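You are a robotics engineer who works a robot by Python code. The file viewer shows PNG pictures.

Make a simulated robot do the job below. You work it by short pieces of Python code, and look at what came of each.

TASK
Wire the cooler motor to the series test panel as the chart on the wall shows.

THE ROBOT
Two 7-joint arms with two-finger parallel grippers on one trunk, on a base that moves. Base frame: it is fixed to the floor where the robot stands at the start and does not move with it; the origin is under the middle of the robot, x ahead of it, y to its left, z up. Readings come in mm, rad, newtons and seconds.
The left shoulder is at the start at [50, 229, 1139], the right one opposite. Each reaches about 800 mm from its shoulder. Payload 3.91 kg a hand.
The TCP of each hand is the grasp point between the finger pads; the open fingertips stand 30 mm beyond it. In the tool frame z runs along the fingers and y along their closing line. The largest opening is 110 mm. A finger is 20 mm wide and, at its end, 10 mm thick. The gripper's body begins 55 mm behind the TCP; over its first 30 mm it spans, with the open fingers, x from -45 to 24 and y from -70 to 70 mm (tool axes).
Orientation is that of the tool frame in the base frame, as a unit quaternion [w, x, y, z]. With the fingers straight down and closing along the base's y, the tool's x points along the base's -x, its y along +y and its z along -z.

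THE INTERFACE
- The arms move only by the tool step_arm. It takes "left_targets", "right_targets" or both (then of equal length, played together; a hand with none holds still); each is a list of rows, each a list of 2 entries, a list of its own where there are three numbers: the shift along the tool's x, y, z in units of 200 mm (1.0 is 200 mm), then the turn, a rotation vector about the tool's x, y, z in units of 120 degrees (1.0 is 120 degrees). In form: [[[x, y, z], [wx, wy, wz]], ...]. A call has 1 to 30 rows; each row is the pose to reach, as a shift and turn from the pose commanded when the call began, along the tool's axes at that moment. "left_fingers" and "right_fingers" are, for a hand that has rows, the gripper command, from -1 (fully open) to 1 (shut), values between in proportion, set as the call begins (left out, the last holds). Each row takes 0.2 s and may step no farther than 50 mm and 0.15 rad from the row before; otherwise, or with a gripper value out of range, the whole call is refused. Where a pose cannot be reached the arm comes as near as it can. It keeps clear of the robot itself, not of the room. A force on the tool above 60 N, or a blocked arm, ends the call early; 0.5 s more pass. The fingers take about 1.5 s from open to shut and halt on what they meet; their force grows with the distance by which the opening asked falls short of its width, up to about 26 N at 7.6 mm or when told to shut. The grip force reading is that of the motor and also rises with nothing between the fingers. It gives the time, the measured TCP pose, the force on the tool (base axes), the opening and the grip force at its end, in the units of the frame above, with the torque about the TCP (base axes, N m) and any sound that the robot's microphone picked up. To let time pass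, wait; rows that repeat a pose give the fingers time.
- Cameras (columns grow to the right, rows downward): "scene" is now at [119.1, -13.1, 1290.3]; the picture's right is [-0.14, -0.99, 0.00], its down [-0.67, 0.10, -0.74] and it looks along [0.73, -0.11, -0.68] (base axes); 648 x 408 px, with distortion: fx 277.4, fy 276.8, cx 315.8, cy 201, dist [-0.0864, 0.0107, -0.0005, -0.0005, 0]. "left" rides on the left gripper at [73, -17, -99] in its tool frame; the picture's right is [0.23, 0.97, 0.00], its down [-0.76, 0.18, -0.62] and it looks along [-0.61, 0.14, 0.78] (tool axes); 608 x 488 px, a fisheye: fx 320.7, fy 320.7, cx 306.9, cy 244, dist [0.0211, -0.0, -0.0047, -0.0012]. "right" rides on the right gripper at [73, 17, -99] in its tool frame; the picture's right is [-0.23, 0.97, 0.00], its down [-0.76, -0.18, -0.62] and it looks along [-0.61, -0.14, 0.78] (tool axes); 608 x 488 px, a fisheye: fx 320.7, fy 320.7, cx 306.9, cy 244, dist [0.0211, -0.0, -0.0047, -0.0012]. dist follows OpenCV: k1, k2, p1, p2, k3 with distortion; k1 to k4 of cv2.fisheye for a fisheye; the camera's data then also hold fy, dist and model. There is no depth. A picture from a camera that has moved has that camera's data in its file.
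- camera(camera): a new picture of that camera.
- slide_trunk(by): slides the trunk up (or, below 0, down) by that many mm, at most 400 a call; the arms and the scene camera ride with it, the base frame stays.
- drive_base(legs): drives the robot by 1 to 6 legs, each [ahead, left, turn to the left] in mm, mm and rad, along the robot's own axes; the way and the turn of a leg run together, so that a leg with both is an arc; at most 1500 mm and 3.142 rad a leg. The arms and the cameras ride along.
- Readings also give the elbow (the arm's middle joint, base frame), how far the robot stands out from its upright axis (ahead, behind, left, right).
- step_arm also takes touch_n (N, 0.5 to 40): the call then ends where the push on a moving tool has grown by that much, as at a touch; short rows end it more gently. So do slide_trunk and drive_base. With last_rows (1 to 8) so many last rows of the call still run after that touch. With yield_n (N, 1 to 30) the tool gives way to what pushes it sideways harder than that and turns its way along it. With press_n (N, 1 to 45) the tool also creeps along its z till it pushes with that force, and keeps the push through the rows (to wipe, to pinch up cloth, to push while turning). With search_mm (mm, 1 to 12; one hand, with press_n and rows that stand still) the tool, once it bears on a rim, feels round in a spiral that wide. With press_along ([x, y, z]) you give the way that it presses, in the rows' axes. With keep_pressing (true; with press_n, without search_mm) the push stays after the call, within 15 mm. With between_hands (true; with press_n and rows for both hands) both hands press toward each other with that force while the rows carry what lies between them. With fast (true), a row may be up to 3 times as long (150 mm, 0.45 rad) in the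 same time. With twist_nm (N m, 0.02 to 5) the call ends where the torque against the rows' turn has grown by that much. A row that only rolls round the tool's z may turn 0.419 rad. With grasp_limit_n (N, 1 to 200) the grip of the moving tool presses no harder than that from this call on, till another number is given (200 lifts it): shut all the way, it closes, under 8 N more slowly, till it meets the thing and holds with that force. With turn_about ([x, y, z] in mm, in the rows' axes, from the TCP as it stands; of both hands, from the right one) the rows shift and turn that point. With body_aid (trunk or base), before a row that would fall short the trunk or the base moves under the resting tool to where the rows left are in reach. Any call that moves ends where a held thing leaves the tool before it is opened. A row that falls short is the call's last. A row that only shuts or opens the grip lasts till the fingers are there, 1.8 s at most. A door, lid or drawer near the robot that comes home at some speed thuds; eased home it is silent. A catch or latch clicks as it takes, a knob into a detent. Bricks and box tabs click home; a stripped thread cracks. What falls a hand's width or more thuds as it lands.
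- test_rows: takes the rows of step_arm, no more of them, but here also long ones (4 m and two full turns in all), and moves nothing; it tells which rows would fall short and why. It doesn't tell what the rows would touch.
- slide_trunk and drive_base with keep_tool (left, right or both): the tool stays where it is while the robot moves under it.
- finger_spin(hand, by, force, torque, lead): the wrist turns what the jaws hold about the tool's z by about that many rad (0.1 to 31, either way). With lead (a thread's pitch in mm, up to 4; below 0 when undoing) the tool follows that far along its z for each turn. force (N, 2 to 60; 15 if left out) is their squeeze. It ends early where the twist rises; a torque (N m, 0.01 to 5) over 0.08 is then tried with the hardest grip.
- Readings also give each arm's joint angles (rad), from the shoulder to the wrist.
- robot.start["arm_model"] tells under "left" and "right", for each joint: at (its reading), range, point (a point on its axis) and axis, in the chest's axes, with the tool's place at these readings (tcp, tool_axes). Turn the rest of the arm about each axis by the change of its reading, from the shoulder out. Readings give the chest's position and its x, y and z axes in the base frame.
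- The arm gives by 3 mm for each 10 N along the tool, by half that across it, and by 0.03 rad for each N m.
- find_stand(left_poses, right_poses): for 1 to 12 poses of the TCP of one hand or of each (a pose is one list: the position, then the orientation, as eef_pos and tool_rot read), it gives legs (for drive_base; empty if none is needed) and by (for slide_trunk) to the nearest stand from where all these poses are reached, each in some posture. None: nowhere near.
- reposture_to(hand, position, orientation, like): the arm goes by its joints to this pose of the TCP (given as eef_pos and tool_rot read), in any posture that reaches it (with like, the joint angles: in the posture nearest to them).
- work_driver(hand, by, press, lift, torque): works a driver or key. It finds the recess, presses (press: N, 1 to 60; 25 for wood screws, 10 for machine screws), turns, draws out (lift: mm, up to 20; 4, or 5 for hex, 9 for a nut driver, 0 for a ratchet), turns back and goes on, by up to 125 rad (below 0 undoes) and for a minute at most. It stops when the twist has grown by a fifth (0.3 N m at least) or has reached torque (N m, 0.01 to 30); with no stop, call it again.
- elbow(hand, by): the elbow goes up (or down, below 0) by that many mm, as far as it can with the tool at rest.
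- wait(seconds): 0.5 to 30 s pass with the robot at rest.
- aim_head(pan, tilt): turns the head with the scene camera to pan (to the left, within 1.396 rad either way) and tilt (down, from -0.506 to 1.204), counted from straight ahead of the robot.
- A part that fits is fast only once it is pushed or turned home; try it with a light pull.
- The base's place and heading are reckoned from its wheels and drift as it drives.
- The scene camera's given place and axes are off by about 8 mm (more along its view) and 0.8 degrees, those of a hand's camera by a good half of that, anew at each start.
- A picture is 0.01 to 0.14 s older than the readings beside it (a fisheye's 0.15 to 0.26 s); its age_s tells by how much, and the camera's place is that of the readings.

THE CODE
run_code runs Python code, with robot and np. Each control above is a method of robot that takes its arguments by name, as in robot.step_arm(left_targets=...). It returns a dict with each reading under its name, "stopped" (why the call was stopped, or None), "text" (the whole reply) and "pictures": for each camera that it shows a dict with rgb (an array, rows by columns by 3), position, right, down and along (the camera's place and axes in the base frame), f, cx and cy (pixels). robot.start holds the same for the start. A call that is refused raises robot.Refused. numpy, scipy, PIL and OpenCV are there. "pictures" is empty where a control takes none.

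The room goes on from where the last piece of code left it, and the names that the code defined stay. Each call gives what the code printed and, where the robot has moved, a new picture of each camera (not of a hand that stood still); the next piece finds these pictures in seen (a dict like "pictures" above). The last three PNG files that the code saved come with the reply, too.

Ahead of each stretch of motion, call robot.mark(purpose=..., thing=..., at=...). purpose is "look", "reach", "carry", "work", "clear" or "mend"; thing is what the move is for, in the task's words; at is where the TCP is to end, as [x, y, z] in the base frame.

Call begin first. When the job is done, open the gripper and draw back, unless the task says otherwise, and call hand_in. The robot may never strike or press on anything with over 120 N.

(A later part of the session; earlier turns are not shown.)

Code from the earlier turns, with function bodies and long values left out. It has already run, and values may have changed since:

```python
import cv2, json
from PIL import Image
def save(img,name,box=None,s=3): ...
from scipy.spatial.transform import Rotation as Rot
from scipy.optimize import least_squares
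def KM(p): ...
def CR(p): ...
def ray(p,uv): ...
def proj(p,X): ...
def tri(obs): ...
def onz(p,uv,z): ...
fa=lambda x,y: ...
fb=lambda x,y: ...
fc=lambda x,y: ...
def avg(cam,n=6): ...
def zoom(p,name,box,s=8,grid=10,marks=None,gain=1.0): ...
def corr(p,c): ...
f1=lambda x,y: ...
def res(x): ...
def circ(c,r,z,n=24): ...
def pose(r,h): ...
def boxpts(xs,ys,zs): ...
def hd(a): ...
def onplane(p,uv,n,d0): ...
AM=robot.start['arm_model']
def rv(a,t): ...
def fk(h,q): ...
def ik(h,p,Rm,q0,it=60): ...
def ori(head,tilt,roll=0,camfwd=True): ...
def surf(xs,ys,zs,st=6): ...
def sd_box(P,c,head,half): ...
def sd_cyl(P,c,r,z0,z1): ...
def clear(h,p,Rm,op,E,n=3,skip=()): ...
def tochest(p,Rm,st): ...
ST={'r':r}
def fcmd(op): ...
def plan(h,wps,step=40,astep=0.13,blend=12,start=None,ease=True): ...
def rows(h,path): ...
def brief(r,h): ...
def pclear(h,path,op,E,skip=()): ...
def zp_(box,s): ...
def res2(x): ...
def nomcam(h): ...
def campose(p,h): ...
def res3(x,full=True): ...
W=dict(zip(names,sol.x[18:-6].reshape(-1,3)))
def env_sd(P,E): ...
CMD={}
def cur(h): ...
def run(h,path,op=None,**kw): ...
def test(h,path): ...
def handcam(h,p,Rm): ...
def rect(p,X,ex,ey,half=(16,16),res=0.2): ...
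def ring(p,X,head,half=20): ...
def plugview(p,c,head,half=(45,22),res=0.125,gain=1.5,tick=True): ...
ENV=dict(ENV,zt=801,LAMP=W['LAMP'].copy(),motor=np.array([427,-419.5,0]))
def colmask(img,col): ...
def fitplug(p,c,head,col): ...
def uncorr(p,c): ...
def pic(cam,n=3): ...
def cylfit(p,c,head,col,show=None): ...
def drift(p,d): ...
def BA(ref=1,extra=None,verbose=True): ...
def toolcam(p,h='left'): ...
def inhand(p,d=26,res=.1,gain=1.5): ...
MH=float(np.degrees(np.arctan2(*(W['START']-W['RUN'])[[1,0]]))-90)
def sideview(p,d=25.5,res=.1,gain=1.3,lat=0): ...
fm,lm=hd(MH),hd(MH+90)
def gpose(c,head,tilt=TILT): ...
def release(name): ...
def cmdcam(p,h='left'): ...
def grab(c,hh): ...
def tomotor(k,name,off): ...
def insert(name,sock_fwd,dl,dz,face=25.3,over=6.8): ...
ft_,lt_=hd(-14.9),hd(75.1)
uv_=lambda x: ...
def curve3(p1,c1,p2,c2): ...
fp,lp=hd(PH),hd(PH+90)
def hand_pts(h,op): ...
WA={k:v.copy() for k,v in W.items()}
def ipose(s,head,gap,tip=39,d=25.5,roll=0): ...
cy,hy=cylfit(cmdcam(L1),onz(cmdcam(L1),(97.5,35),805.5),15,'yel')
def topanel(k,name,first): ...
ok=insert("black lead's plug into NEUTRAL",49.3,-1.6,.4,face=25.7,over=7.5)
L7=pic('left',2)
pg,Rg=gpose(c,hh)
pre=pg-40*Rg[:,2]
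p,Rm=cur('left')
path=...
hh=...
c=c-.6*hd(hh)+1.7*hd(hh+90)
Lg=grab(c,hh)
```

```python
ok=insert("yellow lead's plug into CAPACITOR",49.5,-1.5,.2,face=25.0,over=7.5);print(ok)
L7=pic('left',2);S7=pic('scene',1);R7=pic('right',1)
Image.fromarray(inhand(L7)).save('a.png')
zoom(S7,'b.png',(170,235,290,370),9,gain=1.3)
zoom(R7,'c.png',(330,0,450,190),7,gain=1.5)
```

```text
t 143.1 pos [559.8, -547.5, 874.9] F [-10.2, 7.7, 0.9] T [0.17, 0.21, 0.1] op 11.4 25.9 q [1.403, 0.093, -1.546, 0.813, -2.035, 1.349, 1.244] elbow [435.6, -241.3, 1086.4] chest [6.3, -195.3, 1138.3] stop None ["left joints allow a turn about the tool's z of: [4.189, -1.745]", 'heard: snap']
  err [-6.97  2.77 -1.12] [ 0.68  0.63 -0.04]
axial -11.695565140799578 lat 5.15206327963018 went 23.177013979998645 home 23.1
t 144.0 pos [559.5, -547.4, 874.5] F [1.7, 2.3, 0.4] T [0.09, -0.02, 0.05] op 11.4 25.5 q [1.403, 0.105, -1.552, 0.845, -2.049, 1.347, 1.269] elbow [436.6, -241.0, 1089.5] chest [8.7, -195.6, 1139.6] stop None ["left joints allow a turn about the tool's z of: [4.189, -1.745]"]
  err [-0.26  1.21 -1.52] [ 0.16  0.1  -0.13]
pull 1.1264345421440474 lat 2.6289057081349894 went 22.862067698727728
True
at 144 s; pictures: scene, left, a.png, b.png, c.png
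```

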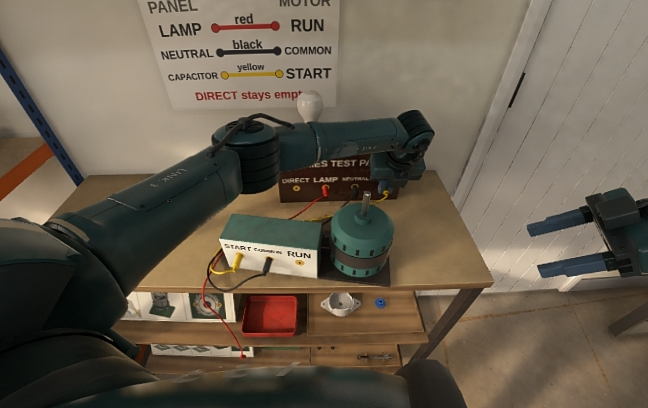

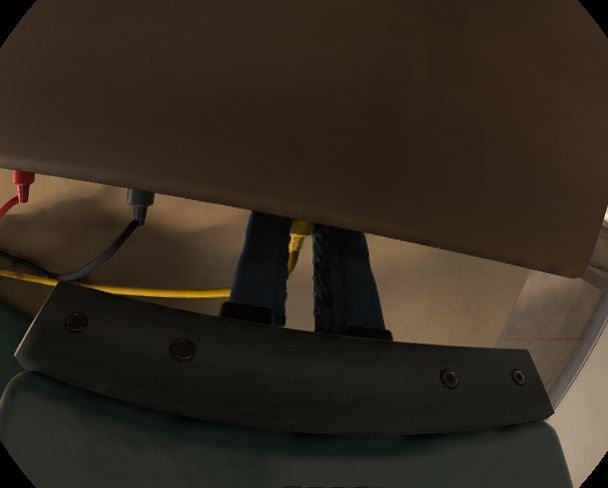

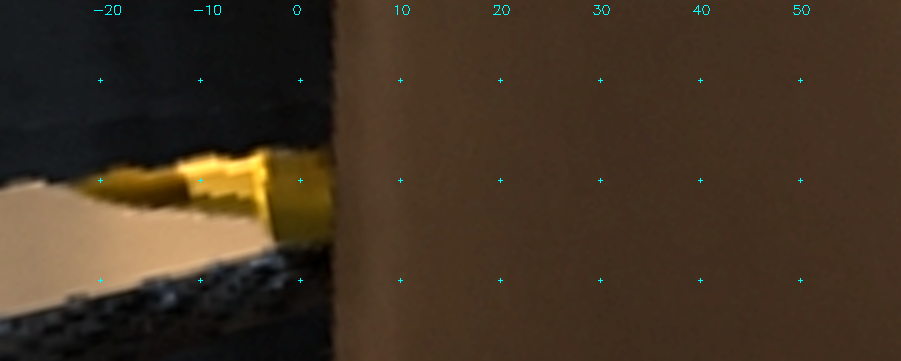

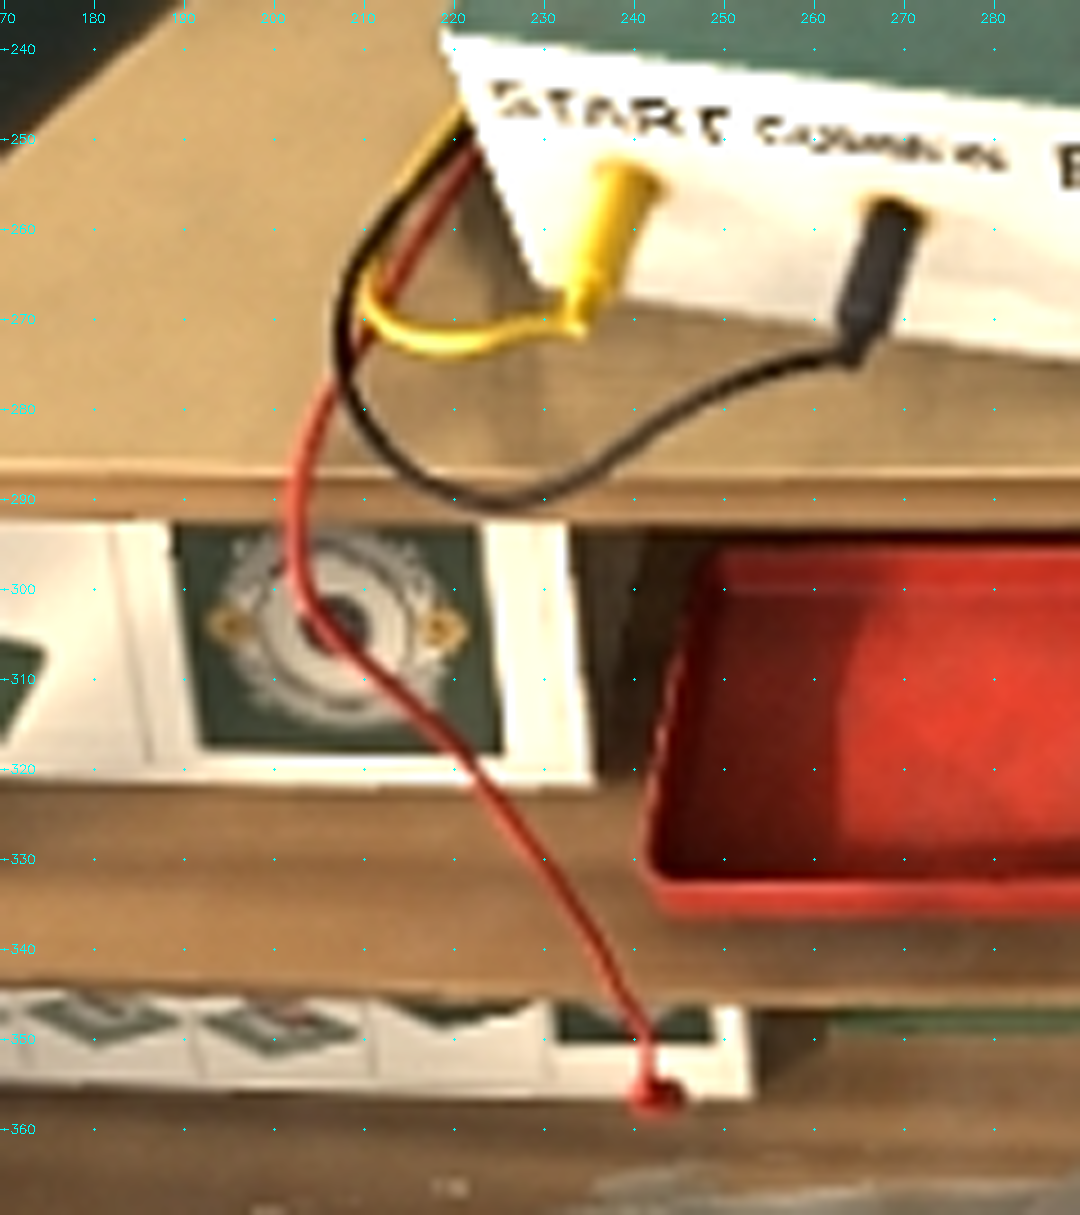

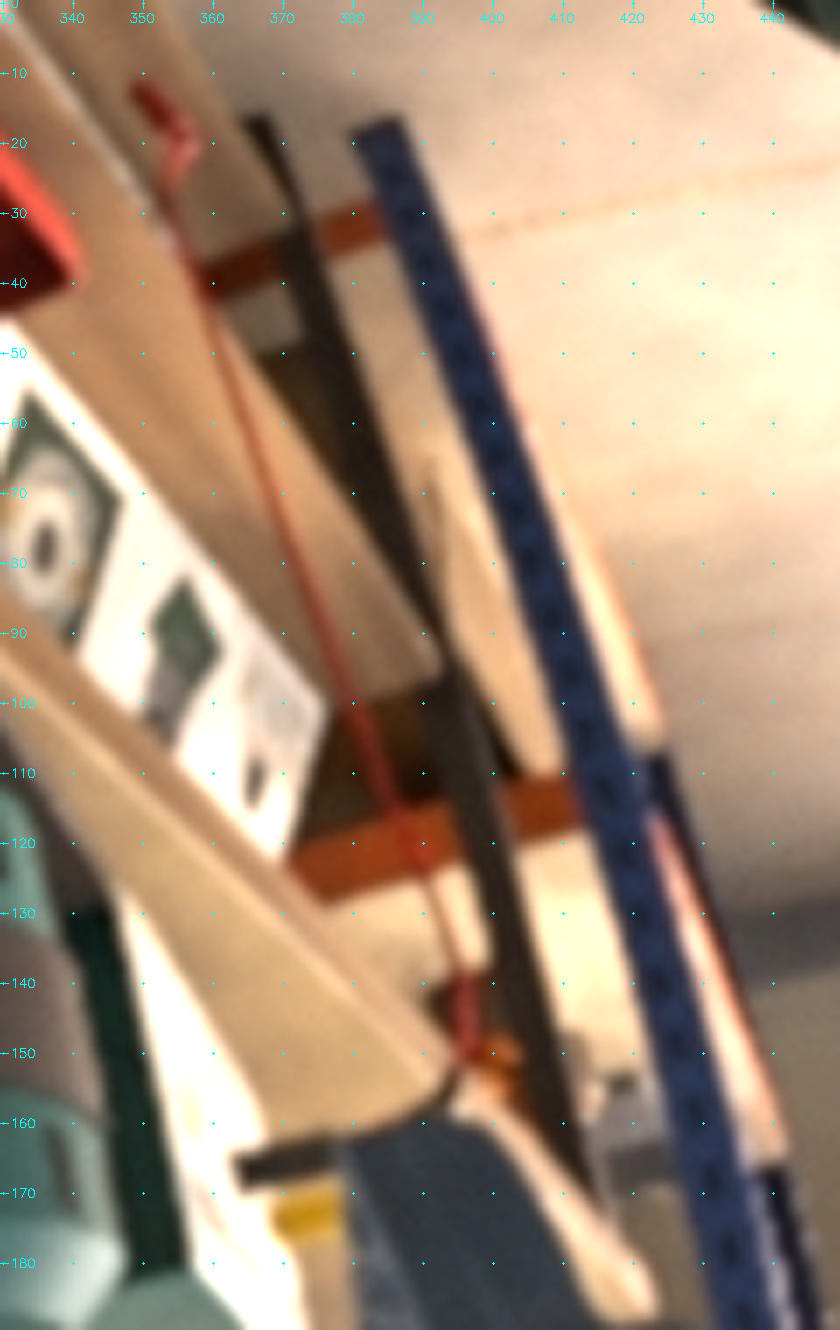

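```python
p,Rm=cur('left');r=run('left',[(p-1.3*fp+.5*lp,Rm)]*3);print('pull',np.array(r['left_force'])@fp)
L8=pic('left',1);Image.fromarray(np.vstack([inhand(L7),inhand(L8)])).save('a.png')
x,e=tri([(S7,(241.5,355)),(R7,(356.5,21))]);print('B tail',x,uv_(x),e)
def curve3(p1,c1,p2,c2,z0=400,z1=880):
    c2=np.array(c2,float);t=np.linspace(0,len(c2)-1,400);D=np.c_[np.interp(t,range(len(c2)),c2[:,0]),np.interp(t,range(len(c2)),c2[:,1])];out=[]
    for u in c1:
        zs=np.arange(z0,z1,1.);o,d=ray(p1,u);X=o+d*((zs-o[2])/d[2])[:,None];U=proj(p2,X);dd=np.linalg.norm(U[:,None]-D[None],axis=2).min(1);i=dd.argmin();out.append(X[i]);print(u,X[i],uv_(X[i]),round(dd[i],1))
    return np.array(out)
cH=curve3(S7,[(202.3,292),(203,299),(207,305.5),(214,312.5),(222,320),(230,332),(238,344)],R7,[(356.5,21),(353.5,28),(359,42),(371,74),(385,113),(395,137),(396.5,144),(396,151),(393,156)])
for u in [(202.7,287),(206,279),(213,266),(222,251)]:x=onz(S7,u,805);print(u,x,uv_(x))
```

```text
t 144.7 pos [558.8, -546.9, 875.2] F [5.1, -2.9, -0.5] T [-0.05, -0.11, -0.08] op 11.4 25.8 q [1.403, 0.113, -1.553, 0.862, -2.054, 1.344, 1.278] elbow [436.2, -235.8, 1085.7] chest [8.9, -195.9, 1139.6] stop None ["left joints allow a turn about the tool's z of: [4.189, -1.745]"]
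  err [ 0.19  0.93 -0.82] [ 0.02 -0.35 -0.26]
pull 5.629637919537532
B tail [ 432.11 -105.07  426.65] [444.59   9.58 426.65] [[0.0, 0.2], [-0.1, 0.1]]
(202.3, 292) [431.24 -99.9  799.  ] [442.42  14.35 799.  ] 0.0
(203, 299) [425.91 -96.45 782.  ] [436.39  16.31 782.  ] 0.1
(207, 305.5) [427.88 -95.82 751.  ] [438.13  17.43 751.  ] 0.0
(214, 312.5) [432.38 -99.21 708.  ] [443.35  15.31 708.  ] 0.0
(222, 320) [ 433.31 -106.17  664.  ] [446.04   8.82 664.  ] 0.2
(230, 332) [ 437.83 -106.93  583.  ] [450.61   9.25 583.  ] 0.0
(238, 344) [ 442.35 -108.05  487.  ] [455.26   9.32 487.  ] 0.1
(202.7, 287) [ 438.48 -102.33  805.  ] [450.05  13.86 805.  ]
(206, 279) [ 455.69 -108.75  805.  ] [468.33  12.08 805.  ]
(213, 266) [ 484.45 -123.15  805.  ] [499.83   5.56 805.  ]
(222, 251) [ 519.92 -143.06  805.  ] [539.22  -4.56 805.  ]
at 145 s; pictures: scene, a.png
```

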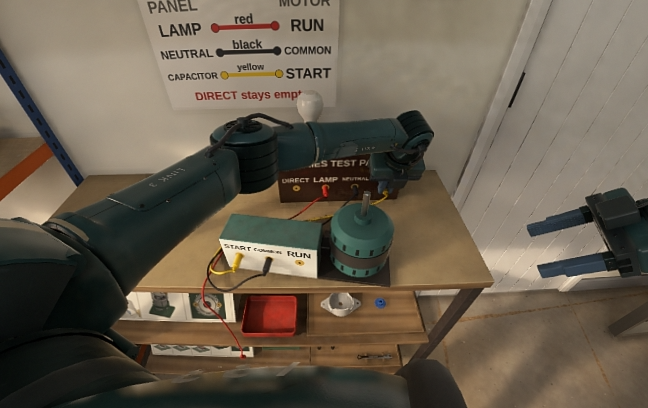

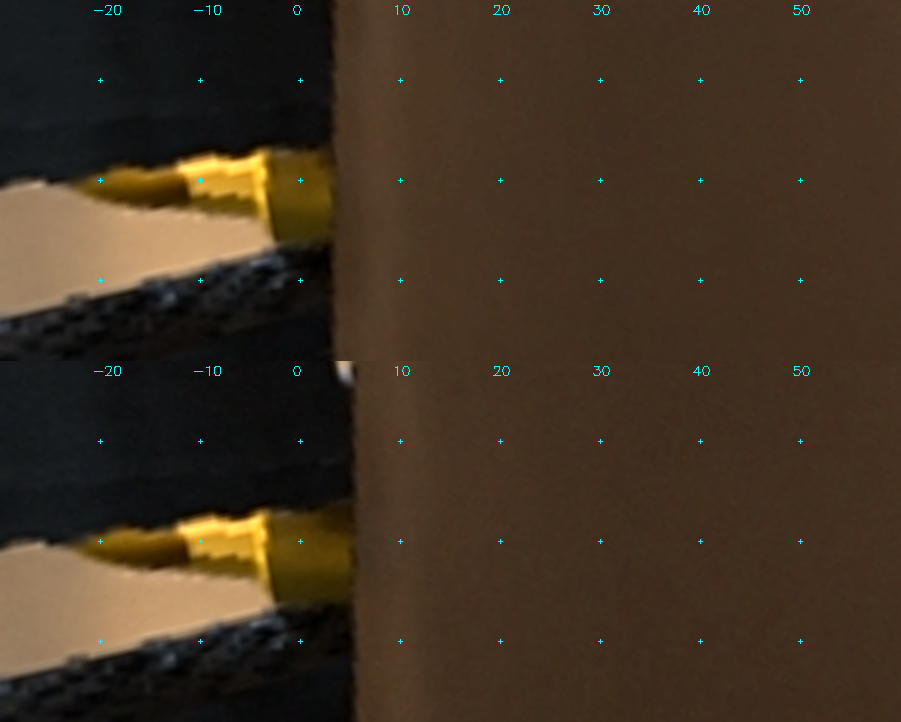

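```python
U=lambda u,v,z:u*ft_+v*lt_+np.array([0,0,z],float)
x=curve3(S7,[(200,343.5),(260,344.5)],R7,[(331,0),(360,42),(392,92)],300,800)
x=curve3(S7,[(200,321.3),(235,322)],R7,[(330,45),(352,72),(376,101)],300,800)
x,e=tri([(S7,(242,335)),(R7,(342,39))]);print('tray',uv_(x),e)
bx=np.array(ST['r']['chest position'])
for du,dv in ((-130,0),(-130,50)):
    st=(bx[0]+U(du,dv,0)[0],bx[1]+U(du,dv,0)[1],-40,1139);q=np.array([1.4,1.1,-1.57,1.9,-2,1.4,1.4])
    for n,p,Rm in [('s',U(470,60,930),ori(-15,21)),('a',U(385,20,850),ori(-15,35)),('b',U(385,12,720),ori(-15,45)),('g',U(432,10,580),ori(-15,50)),('u',U(400,40,800),ori(-15,40)),('u2',U(420,70,1020),ori(-15,25)),('over',U(620,100,1020),ori(-15,25)),('lay',U(530,200,835),ori(-15,20)),('pick',U(610,110,832),ori(-65,21)),('c',U(440,0,920),ori(-30,21)),('RUN',)+ipose(W['RUN'],MH,10)]:
        q,e,a,P=ik('left',*tochest(p,Rm,st),q,25);print(n,q,round(e),round(np.linalg.norm(P[5]-P[1])))
```

```text
(200, 343.5) [472.01  -1.31 482.  ] [456.48 120.11 482.  ] 0.0
(260, 344.5) [ 426.72 -167.65  484.  ] [455.48 -52.28 484.  ] 0.0
(200, 321.3) [567.15  14.33 431.  ] [544.39 159.68 431.  ] 0.0
(235, 322) [531.87 -97.08 442.  ] [538.95  42.94 442.  ] 0.1
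tray [491.99   8.4  465.37] [[-0.0, -0.9], [0.7, -0.7]]
s [ 1.33  1.64 -1.45  2.1  -1.92  1.24  0.97] 0 338
a [ 0.96  1.63 -1.61  2.45 -2.75  1.11  1.66] 0 245
b [ 0.71  1.29 -1.79  2.19 -2.84  1.22  2.1 ] 93 315
g [ 1.01  0.68 -2.55  1.52 -2.84  1.15  2.81] 78 470
u [ 1.13  1.57 -1.97  2.31 -2.84  1.02  1.85] 35 283
u2 [ 1.37  1.83 -1.19  2.31 -1.76  1.41  0.95] 0 283
over [ 1.41  1.35 -1.2   1.46 -1.85  1.4   0.53] 0 482
lay [ 0.95  1.63 -1.4   1.57 -1.7   0.81  0.47] 0 459
pick [ 1.03  1.27 -1.28  1.13 -1.37  1.01 -0.7 ] 0 537
c [ 1.07  1.58 -1.23  2.22 -1.95  1.2   0.9 ] 0 306
RUN [ 1.2   0.95 -1.43  2.09 -2.2   1.47  1.43] 0 342
s [ 1.36  1.5  -1.46  2.12 -1.96  1.32  1.11] 0 332
a [ 0.97  1.43 -1.57  2.45 -2.73  1.3   1.71] 0 246
b [ 0.92  1.12 -1.98  2.16 -2.84  1.33  2.14] 79 323
g [ 1.08  0.49 -2.55  1.45 -2.84  1.15  2.89] 19 483
u [ 1.14  1.4  -1.96  2.32 -2.84  1.18  1.9 ] 29 281
u2 [ 1.56  1.65 -1.34  2.34 -1.81  1.54  1.12] 0 274
over [ 1.56  1.27 -1.39  1.5  -1.85  1.4   0.66] 0 474
lay [ 1.09  1.58 -1.5   1.67 -1.84  0.88  0.65] 0 440
pick [ 1.12  1.23 -1.38  1.21 -1.44  0.98 -0.54] 0 524
c [ 1.22  1.41 -1.35  2.22 -2.    1.31  1.03] 0 307
RUN [ 1.33  0.79 -1.57  1.98 -2.16  1.46  1.52] 0 368
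at 145 s; pictures: none, as the robot has not moved
```

```python
def ik2(h,p,Rm,q0):
    rg=np.array(AM[h]['range']);mid=rg.mean(1);hw=(rg[:,1]-rg[:,0])/2;q0=np.clip(q0,rg[:,0]+.03,rg[:,1]-.03)
    def f(q):
        t,Rt,P,A=fk(h,q);return np.r_[(p-t)/300,Rot.from_matrix(Rm@Rt.T).as_rotvec(),.01*((q-mid)/hw)**4,.004*(q-q0)]
    s=least_squares(f,q0,bounds=(rg[:,0],rg[:,1]),max_nfev=40);q=s.x
    return q,np.linalg.norm(s.fun[:6])*300,np.minimum(q-rg[:,0],rg[:,1]-q).min(),fk(h,q)[2]
for du,dv in ((-130,0),(-130,100),(-60,185)):
    st=(bx[0]+U(du,dv,0)[0],bx[1]+U(du,dv,0)[1],-40,1139)
    for h_,t_ in ((-15,45),(5,45),(25,45),(-40,45)):
        q=np.array([1.4,1.1,-1.57,1.9,-2,1.4,1.4]);o=[]
        for p,Rm in [(U(470,60,930),ori(-15,21)),(U(395,20,850),ori(h_,30)),(U(385,12,720),ori(h_,40)),(U(435,10,590),ori(h_,t_))]:
            q,e,mg,P=ik2('left',*tochest(p,Rm,st),q);o.append((round(e),round(float(mg),2)))
        print(du,dv,h_,t_,o,q,uv_(rv(np.array([0,0,1.]),np.radians(-40))@P[3]+[st[0],st[1],1139]))
```

```text
-130 0 -15 45 [(0, 0.41), (0, 0.12), (28, 0.0), (0, 0.0)] [-0.04 -0.32  0.81  1.5  -2.86  0.54 -0.66] [ 37.3  -77.55 839.87]
-130 0 5 45 [(0, 0.41), (0, 0.14), (11, 0.0), (12, 0.0)] [ 1.11  0.6  -2.57  1.46 -2.86  1.1   2.83] [ 347.72   51.86 1007.15]
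-130 0 25 45 [(0, 0.41), (0, 0.2), (0, 0.07), (0, 0.05)] [ 0.84  0.72 -2.    1.38 -2.82  1.28  2.62] [312.41  97.24 969.27]
-130 0 -40 45 [(0, 0.41), (0, 0.17), (0, 0.17), (0, 0.45)] [-0.32  0.33  0.15  1.44 -2.41  0.42 -0.45] [ 49.13 124.92 855.8 ]
-130 100 -15 45 [(0, 0.4), (0, 0.16), (15, 0.0), (33, 0.0)] [ 1.15  0.41 -2.57  1.42 -2.86  1.06  2.63] [ 351.96   94.02 1005.67]
-130 100 5 45 [(0, 0.4), (0, 0.22), (0, 0.03), (0, 0.0)] [ 0.97  0.52 -2.23  1.38 -2.86  1.22  2.59] [331.9  131.93 972.92]
-130 100 25 45 [(0, 0.4), (0, 0.31), (0, 0.28), (0, 0.21)] [ 0.9   0.46 -2.04  1.24 -2.66  1.35  2.61] [321.14 116.47 955.02]
-130 100 -40 45 [(0, 0.4), (0, 0.16), (12, 0.0), (0, 0.14)] [-0.18 -0.05  0.29  1.46 -2.73  0.55 -0.57] [ 34.66 105.59 830.57]
-60 185 -15 45 [(0, 0.23), (0, 0.12), (0, 0.0), (1, 0.0)] [ 1.09  0.22 -2.57  1.48 -2.86  1.26  2.74] [403.24 124.61 982.75]
-60 185 5 45 [(0, 0.23), (0, 0.21), (0, 0.22), (0, 0.08)] [ 0.92  0.29 -2.2   1.37 -2.78  1.42  2.63] [383.43 152.28 946.84]
-60 185 25 45 [(0, 0.23), (0, 0.2), (0, 0.15), (0, 0.28)] [ 0.88  0.22 -2.06  1.2  -2.58  1.52  2.71] [371.14 133.83 936.  ]
-60 185 -40 45 [(0, 0.23), (0, 0.06), (37, 0.0), (72, 0.0)] [ 1.18  0.23 -2.57  1.52 -2.86  1.07  2.39] [ 415.63  122.05 1006.85]
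at 145 s; pictures: none, as the robot has not moved
```

```python
p,Rm=cur('left');dC=U(-80,185,0);ps=U(635,-200,950)
CMD['left']=(p,Rm)
path=plan('left',[(p-14*fp+[0,0,52],Rm),(p-24*fp+60*lp+[0,0,68],Rm),(ps,Rm)],step=36,blend=10);pclear('left',path,30,ENV)
pclear('left',[(ps+dC*s,Rm) for s in np.linspace(0,1,12)],30,ENV)
pr,Rr_=pose(ST['r'],'right');pclear('right',[(pr+dC*s,Rr_) for s in np.linspace(0,1,6)],70,ENV)
th=ST['r']['robot x, y, heading'][2];leg=rv(np.array([0,0,1.]),-th)@dC
if test('left',path):
    robot.mark(purpose="clear",thing="yellow lead's plug in CAPACITOR",at=ps.tolist())
    run('left',[(p+2.0*fp,Rm)],30)
    r=run('left',path)
    Lp=pic('left',2)
    robot.mark(purpose="mend",thing="red lead's hanging end",at=U(435,5,590).tolist())
    r=robot.drive_base(legs=[[float(leg[0]),float(leg[1]),0]]);ST['r']=r;CMD['left']=(ps+dC,Rm);brief(r,'left');print(r['robot x, y, heading'],pose(r,'left')[0]-CMD['left'][0],np.degrees(Rot.from_matrix(pose(r,'left')[1]@Rm.T).as_rotvec()))
    zoom(Lp,'a.png',(200,20,608,260),4,gain=1.8,grid=0)
```

```text
9 rows; clear [(8.6, 'fing', 'panel', 0), (25.2, 'body', 'panel', 0), (31.1, 'cam', 'cap', 0), (51.2, 'body', 'shaft', 5), (54.5, 'cam', 'bulb', 6)]
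12 rows; clear [(27.4, 'fing', 'box', 9), (45.6, 'fing', 'panel', 0), (57.2, 'cam', 'bulb', 0), (70.0, 'fing', 'motor', 0), (72.1, 'body', 'shaft', 0)]
6 rows; clear [(130.3, 'fing', 'motor', 5), (160.3, 'fing', 'shaft', 5), (168.0, 'fing', 'table', 0), (190.7, 'cam', 'table', 0), (197.2, 'body', 'motor', 5)]
every row is in reach
t 145.5 pos [559.4, -546.4, 876.0] F [0.6, -0.1, 0.3] T [0.0, 0.03, 0.0] op 30.3 0.2 q [1.403, 0.108, -1.548, 0.852, -2.046, 1.346, 1.267] elbow [436.2, -238.0, 1088.0] chest [8.3, -195.7, 1139.6] stop None ["left joints allow a turn about the tool's z of: [4.189, -1.745]"]
  err [-1.16  1.89 -0.02] [ 0.12  0.34 -0.38]
t 147.8 pos [561.9, -356.1, 949.7] F [-0.5, -0.9, 0.4] T [0.0, -0.01, -0.01] op 30.3 0.0 q [1.499, 0.803, -1.513, 1.766, -1.979, 1.532, 1.428] elbow [501.8, -41.9, 1122.4] chest [8.4, -194.0, 1140.9] stop None ["left joints allow a turn about the tool's z of: [4.538, -1.571]"]
  err [-0.32  0.45 -0.3 ] [ 0.    0.35 -0.4 ]
t 149.8 pos [532.5, -159.3, 950.1] F [0.6, -1.0, -0.2] T [0.03, 0.02, 0.0] op 30.3 0.1 q [1.499, 0.801, -1.515, 1.766, -1.977, 1.534, 1.428] elbow [473.2, 156.3, 1122.9] chest [-22.6, -0.4, 1139.7] stop None []
[-20.3, -0.6, -0.698] [ 0.02 -2.1   0.1 ] [0.25 0.09 0.01]
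at 150 s; pictures: scene, right, left, a.png
```

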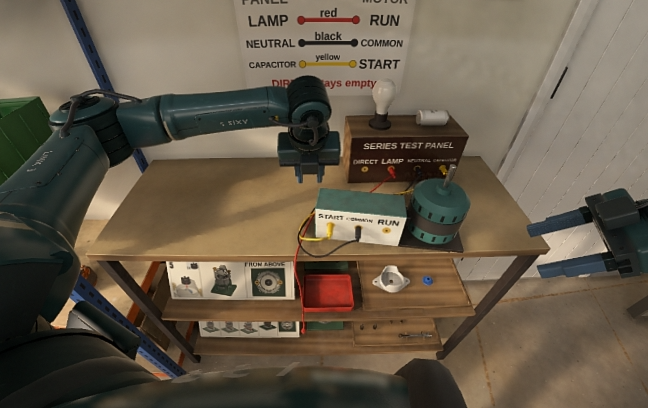

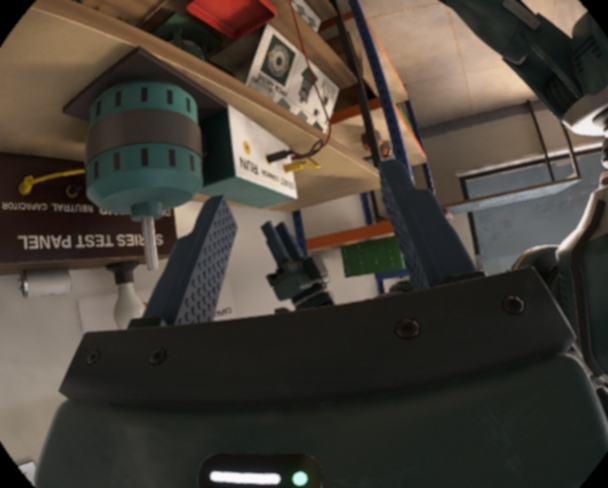

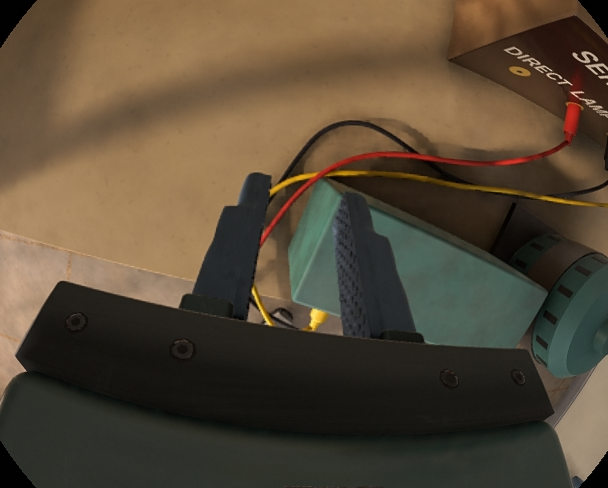

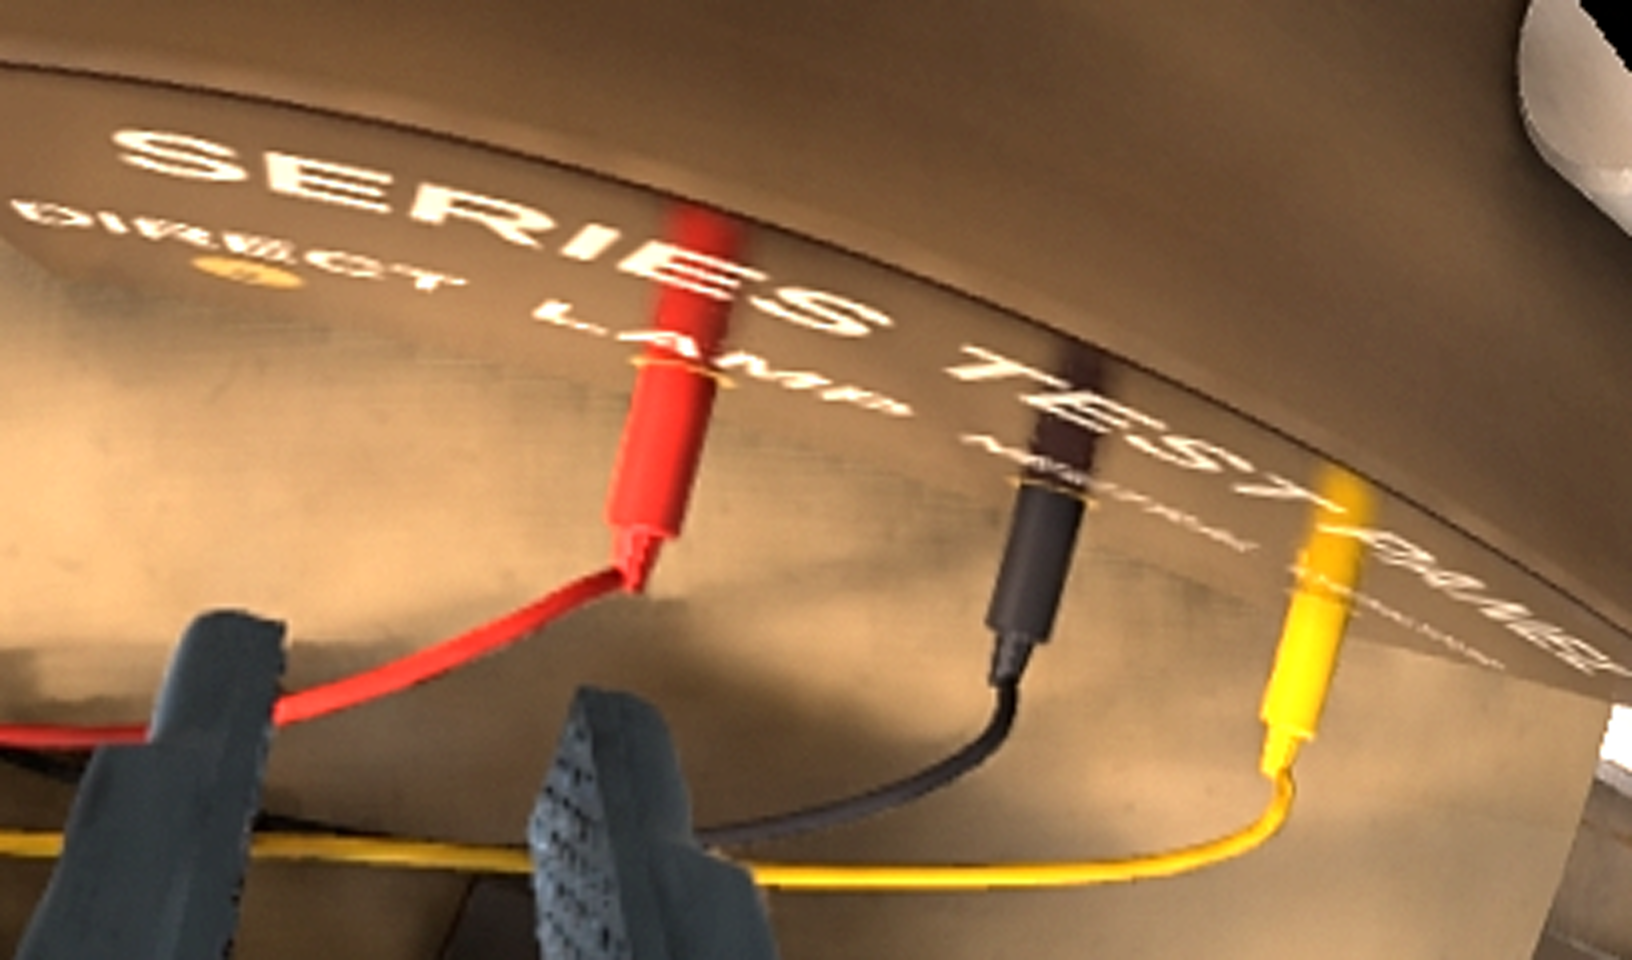

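```python
Sd,Rd,Ld=pic('scene',1),pic('right',1),pic('left',1)
def redpts(p,rows_,x0,x1):
    f=cv2.GaussianBlur(p['rgb'].astype(float),(0,0),.7);s=f[...,0]/(f[...,1]+10);return [(x0+float(np.argmax(s[y,x0:x1])),y) for y in rows_]
zoom(Sd,'a.png',(270,200,420,345),7,gain=1.3,marks=proj(Sd,np.r_[cH,[WA['RUN']]]));zoom(Rd,'b.png',(230,0,370,190),6,gain=1.5,marks=proj(Rd,np.r_[cH,[WA['RUN']]]))
_env=env_sd
def env_sd(P,E):
    d=_env(P,E);d['table']=sd_box(P,U(650,-30,782),-14.9,[200,540,17]);d['shelf']=sd_box(P,U(650,-30,470),-14.9,[195,500,14]);d['stuff']=sd_box(P,U(650,-30,560),-14.9,[170,500,80])
    d['mplugs']=sd_box(P,(WA['START']+WA['COMMON'])/2-19*fm,MH,[19,37,7]);return d
Rl=ori(22,45);gc=U(449,10,575)
pg=gc-Rl@[0,0,17];pre=pg-45*hd(22)+[0,0,15]
p,Rm=cur('left')
path=plan('left',[(U(470,15,935),ori(-5,21)),(U(390,10,860),ori(15,28)),(U(372,-15,730),ori(22,40)),(pre,Rl)],step=36,blend=18);pclear('left',path,44,ENV);print(clear('left',pg,Rl,44,ENV,5))
test('left',path+[(pg,Rl)])
```

```text
15 rows; clear [(18.1, 'fing', 'box', 2), (28.8, 'fing', 'table', 7), (34.8, 'fing', 'stuff', 14), (35.8, 'fing', 'mplugs', 4), (52.6, 'body', 'table', 10)]
[(-1.2, 'fing', 'stuff'), (24.2, 'body', 'stuff'), (30.5, 'cam', 'table'), (74.7, 'fing', 'shelf'), (81.5, 'wrist', 'table')]
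every row is in reach
at 150 s; pictures: scene, a.png, b.png
```

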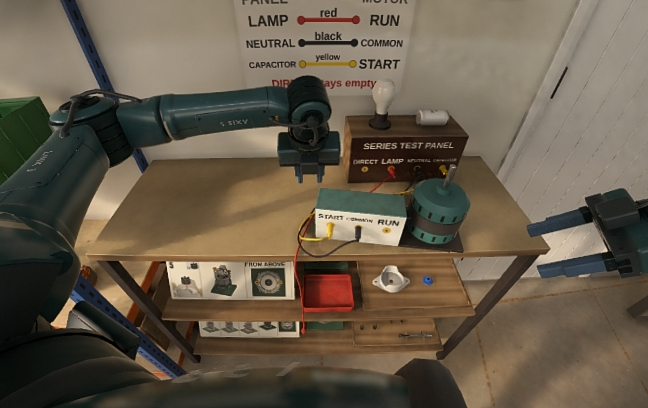

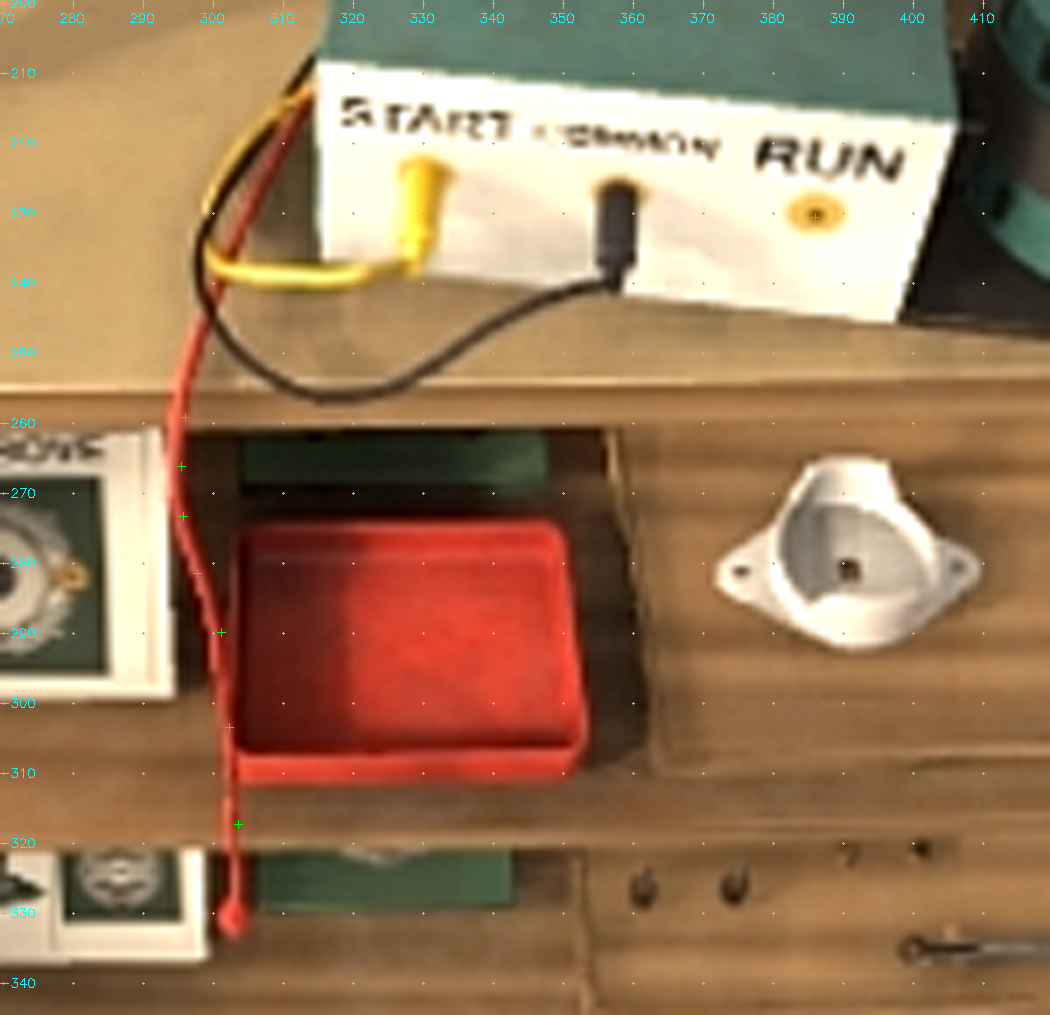

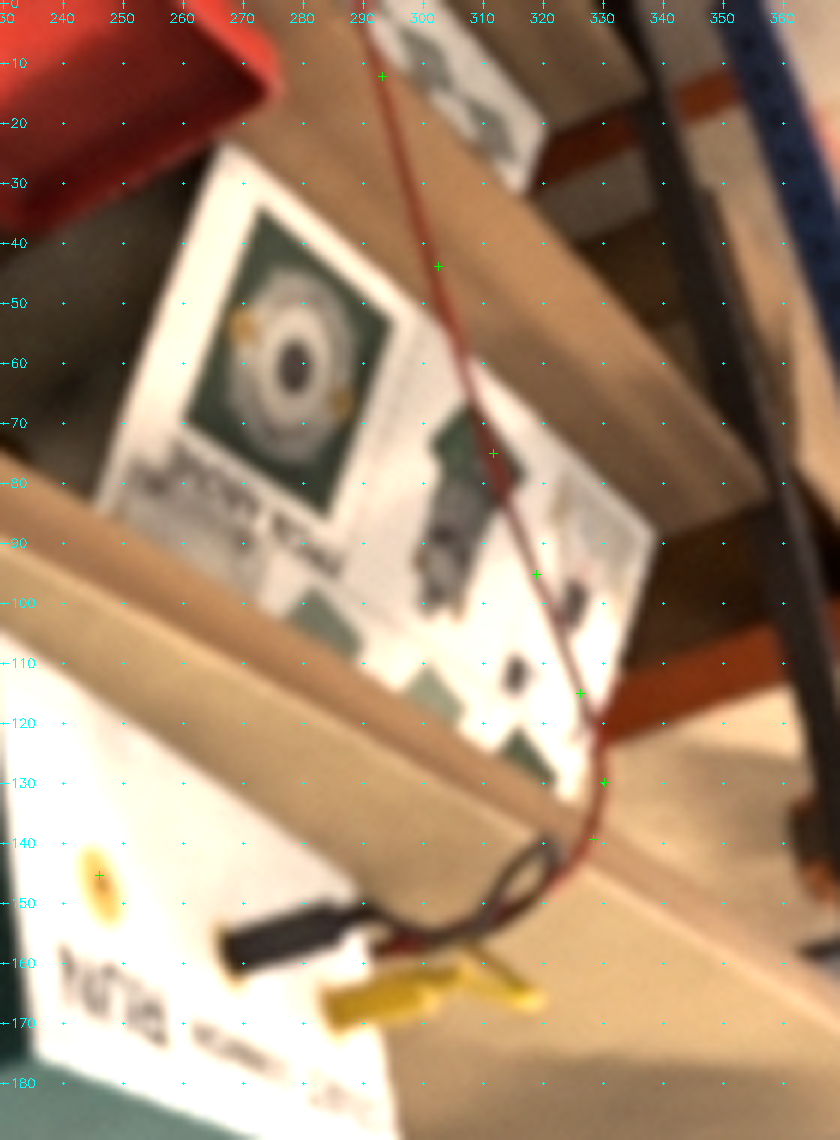

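```python
robot.mark(purpose="mend",thing="red lead's hanging end",at=pg.tolist())
r=run('left',path,40)
Ld,Rd=pic('left',1),pic('right',1)
zoom(Ld,'a.png',(150,0,450,330),4,gain=1.6,grid=20,marks=proj(cmdcam(Ld),np.r_[cH,[gc]]))
```

```text
t 153.2 pos [382.1, -127.1, 602.1] F [0.3, 0.3, 0.0] T [0.01, -0.01, 0.01] op 40.2 0.0 q [0.841, 0.183, -1.974, 1.21, -2.651, 1.581, 2.632] elbow [362.8, 33.5, 928.9] chest [-22.7, -0.1, 1140.0] stop None ["left joints allow a turn about the tool's z of: [5.934, -0.524]"]
  err [-1.51  0.05  0.08] [ 0.19  0.11 -0.19]
at 153 s; pictures: scene, left, a.png
```

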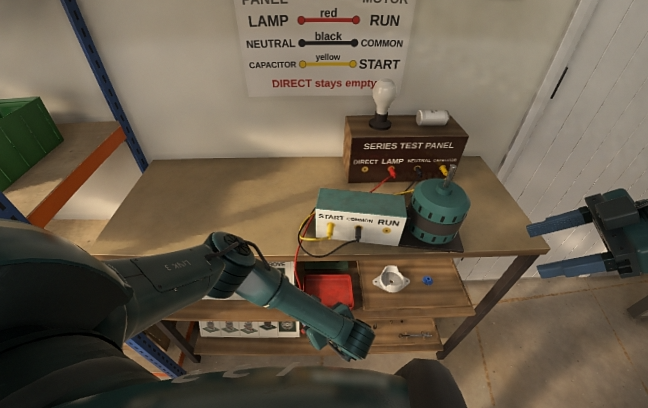

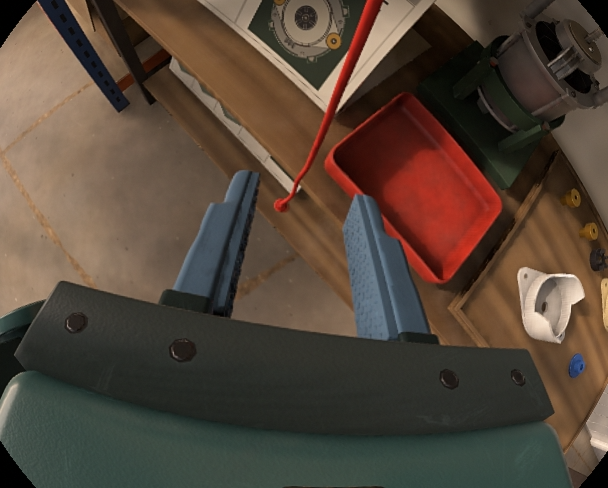

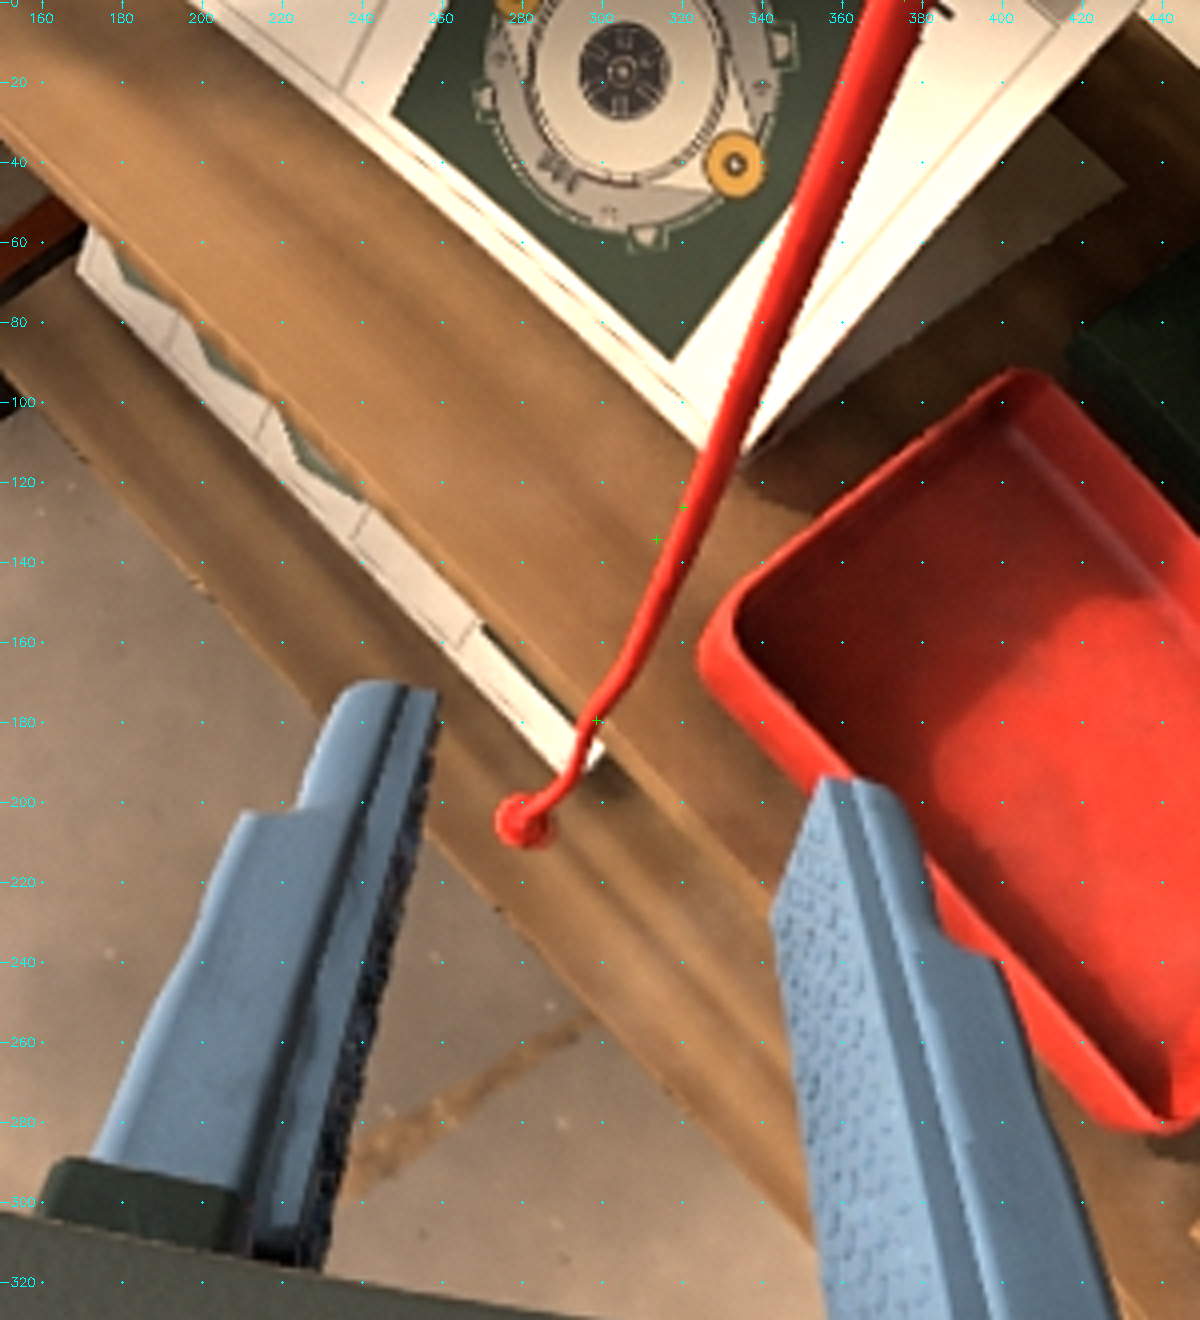

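```python
x=curve3(cmdcam(Ld),[(335,100),(326,120),(318,140)],Rd,[(291,5),(297,28),(302,46),(311,75),(319,96)],480,700)
gx=np.array([np.interp(575,x[::-1,2],x[::-1,i]) for i in range(3)]);print(gx,gx-gc)
if np.linalg.norm(gx-gc)<12:
    pg=gx-Rl@[0,0,16]
    r=run('left',plan('left',[(pg,Rl)],step=16))
    r=run('left',[(pg,Rl)],0)
    if r['left_opening']>1.5:
        path=plan('left',[(U(385,15,640),ori(20,42)),(U(375,55,800),ori(12,32)),(U(392,85,1025),ori(5,20))],step=24,blend=18);pclear('left',path[1:],5,ENV)
        if test('left',path):
            robot.mark(purpose="mend",thing="red lead's hanging end",at=U(560,240,835).tolist())
            r=run('left',path)
            Sd,Rd=pic('scene',1),pic('right',1)
            im=zoom(Rd,None,(240,90,440,290),5,gain=1.5,grid=0);Image.fromarray(im[::-1,::-1]).save('b.png')
```

```text
(335, 100) [ 437.84 -107.76  608.  ] [450.83   8.45 608.  ] 0.1
(326, 120) [ 438.86 -107.89  589.  ] [451.84   8.59 589.  ] 0.1
(318, 140) [ 439.6  -108.55  566.  ] [452.73   8.14 566.  ] 0.0
[ 439.31 -108.29  575.  ] [ 2.83 -2.5   0.  ]
t 154.7 pos [427.1, -113.2, 585.7] F [0.0, 1.1, 0.1] T [0.0, -0.04, 0.0] op 40.2 0.0 q [0.845, 0.232, -1.976, 1.122, -2.662, 1.459, 2.576] elbow [367.4, 40.3, 926.9] chest [-22.7, -0.1, 1140.0] stop None ["left joints allow a turn about the tool's z of: [5.76, -0.524]"]
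  err [-1.72 -0.67 -0.61] [ 0.14  0.1  -0.09]
t 155.6 pos [427.0, -113.2, 585.7] F [0.8, -0.6, 0.0] T [0.0, 0.0, -0.01] op 3.1 25.7 q [0.845, 0.232, -1.976, 1.122, -2.662, 1.459, 2.576] elbow [367.4, 40.3, 926.9] chest [-22.6, -0.1, 1140.0] stop None ["left joints allow a turn about the tool's z of: [5.76, -0.524]"]
  err [-1.82 -0.67 -0.61] [ 0.14  0.1  -0.09]
21 rows; clear [(26.9, 'fing', 'stuff', 0), (34.4, 'cam', 'table', 0), (45.6, 'body', 'stuff', 0), (46.4, 'fing', 'table', 9), (51.6, 'body', 'table', 5)]
every row is in reach
t 160.8 pos [400.7, -19.8, 1026.0] F [0.0, 1.2, 0.0] T [-0.04, 0.03, 0.03] op 3.2 25.8 q [1.71, 1.094, -1.438, 2.426, -1.639, 1.869, 2.066] elbow [453.4, 246.9, 1164.7] chest [-22.6, -0.2, 1139.5] stop None ["left joints allow a turn about the tool's z of: [5.061, -0.873]"]
  err [ 0.02 -1.15  1.  ] [ 0.29  0.07 -0.06]
at 161 s; pictures: scene, left, b.png
```

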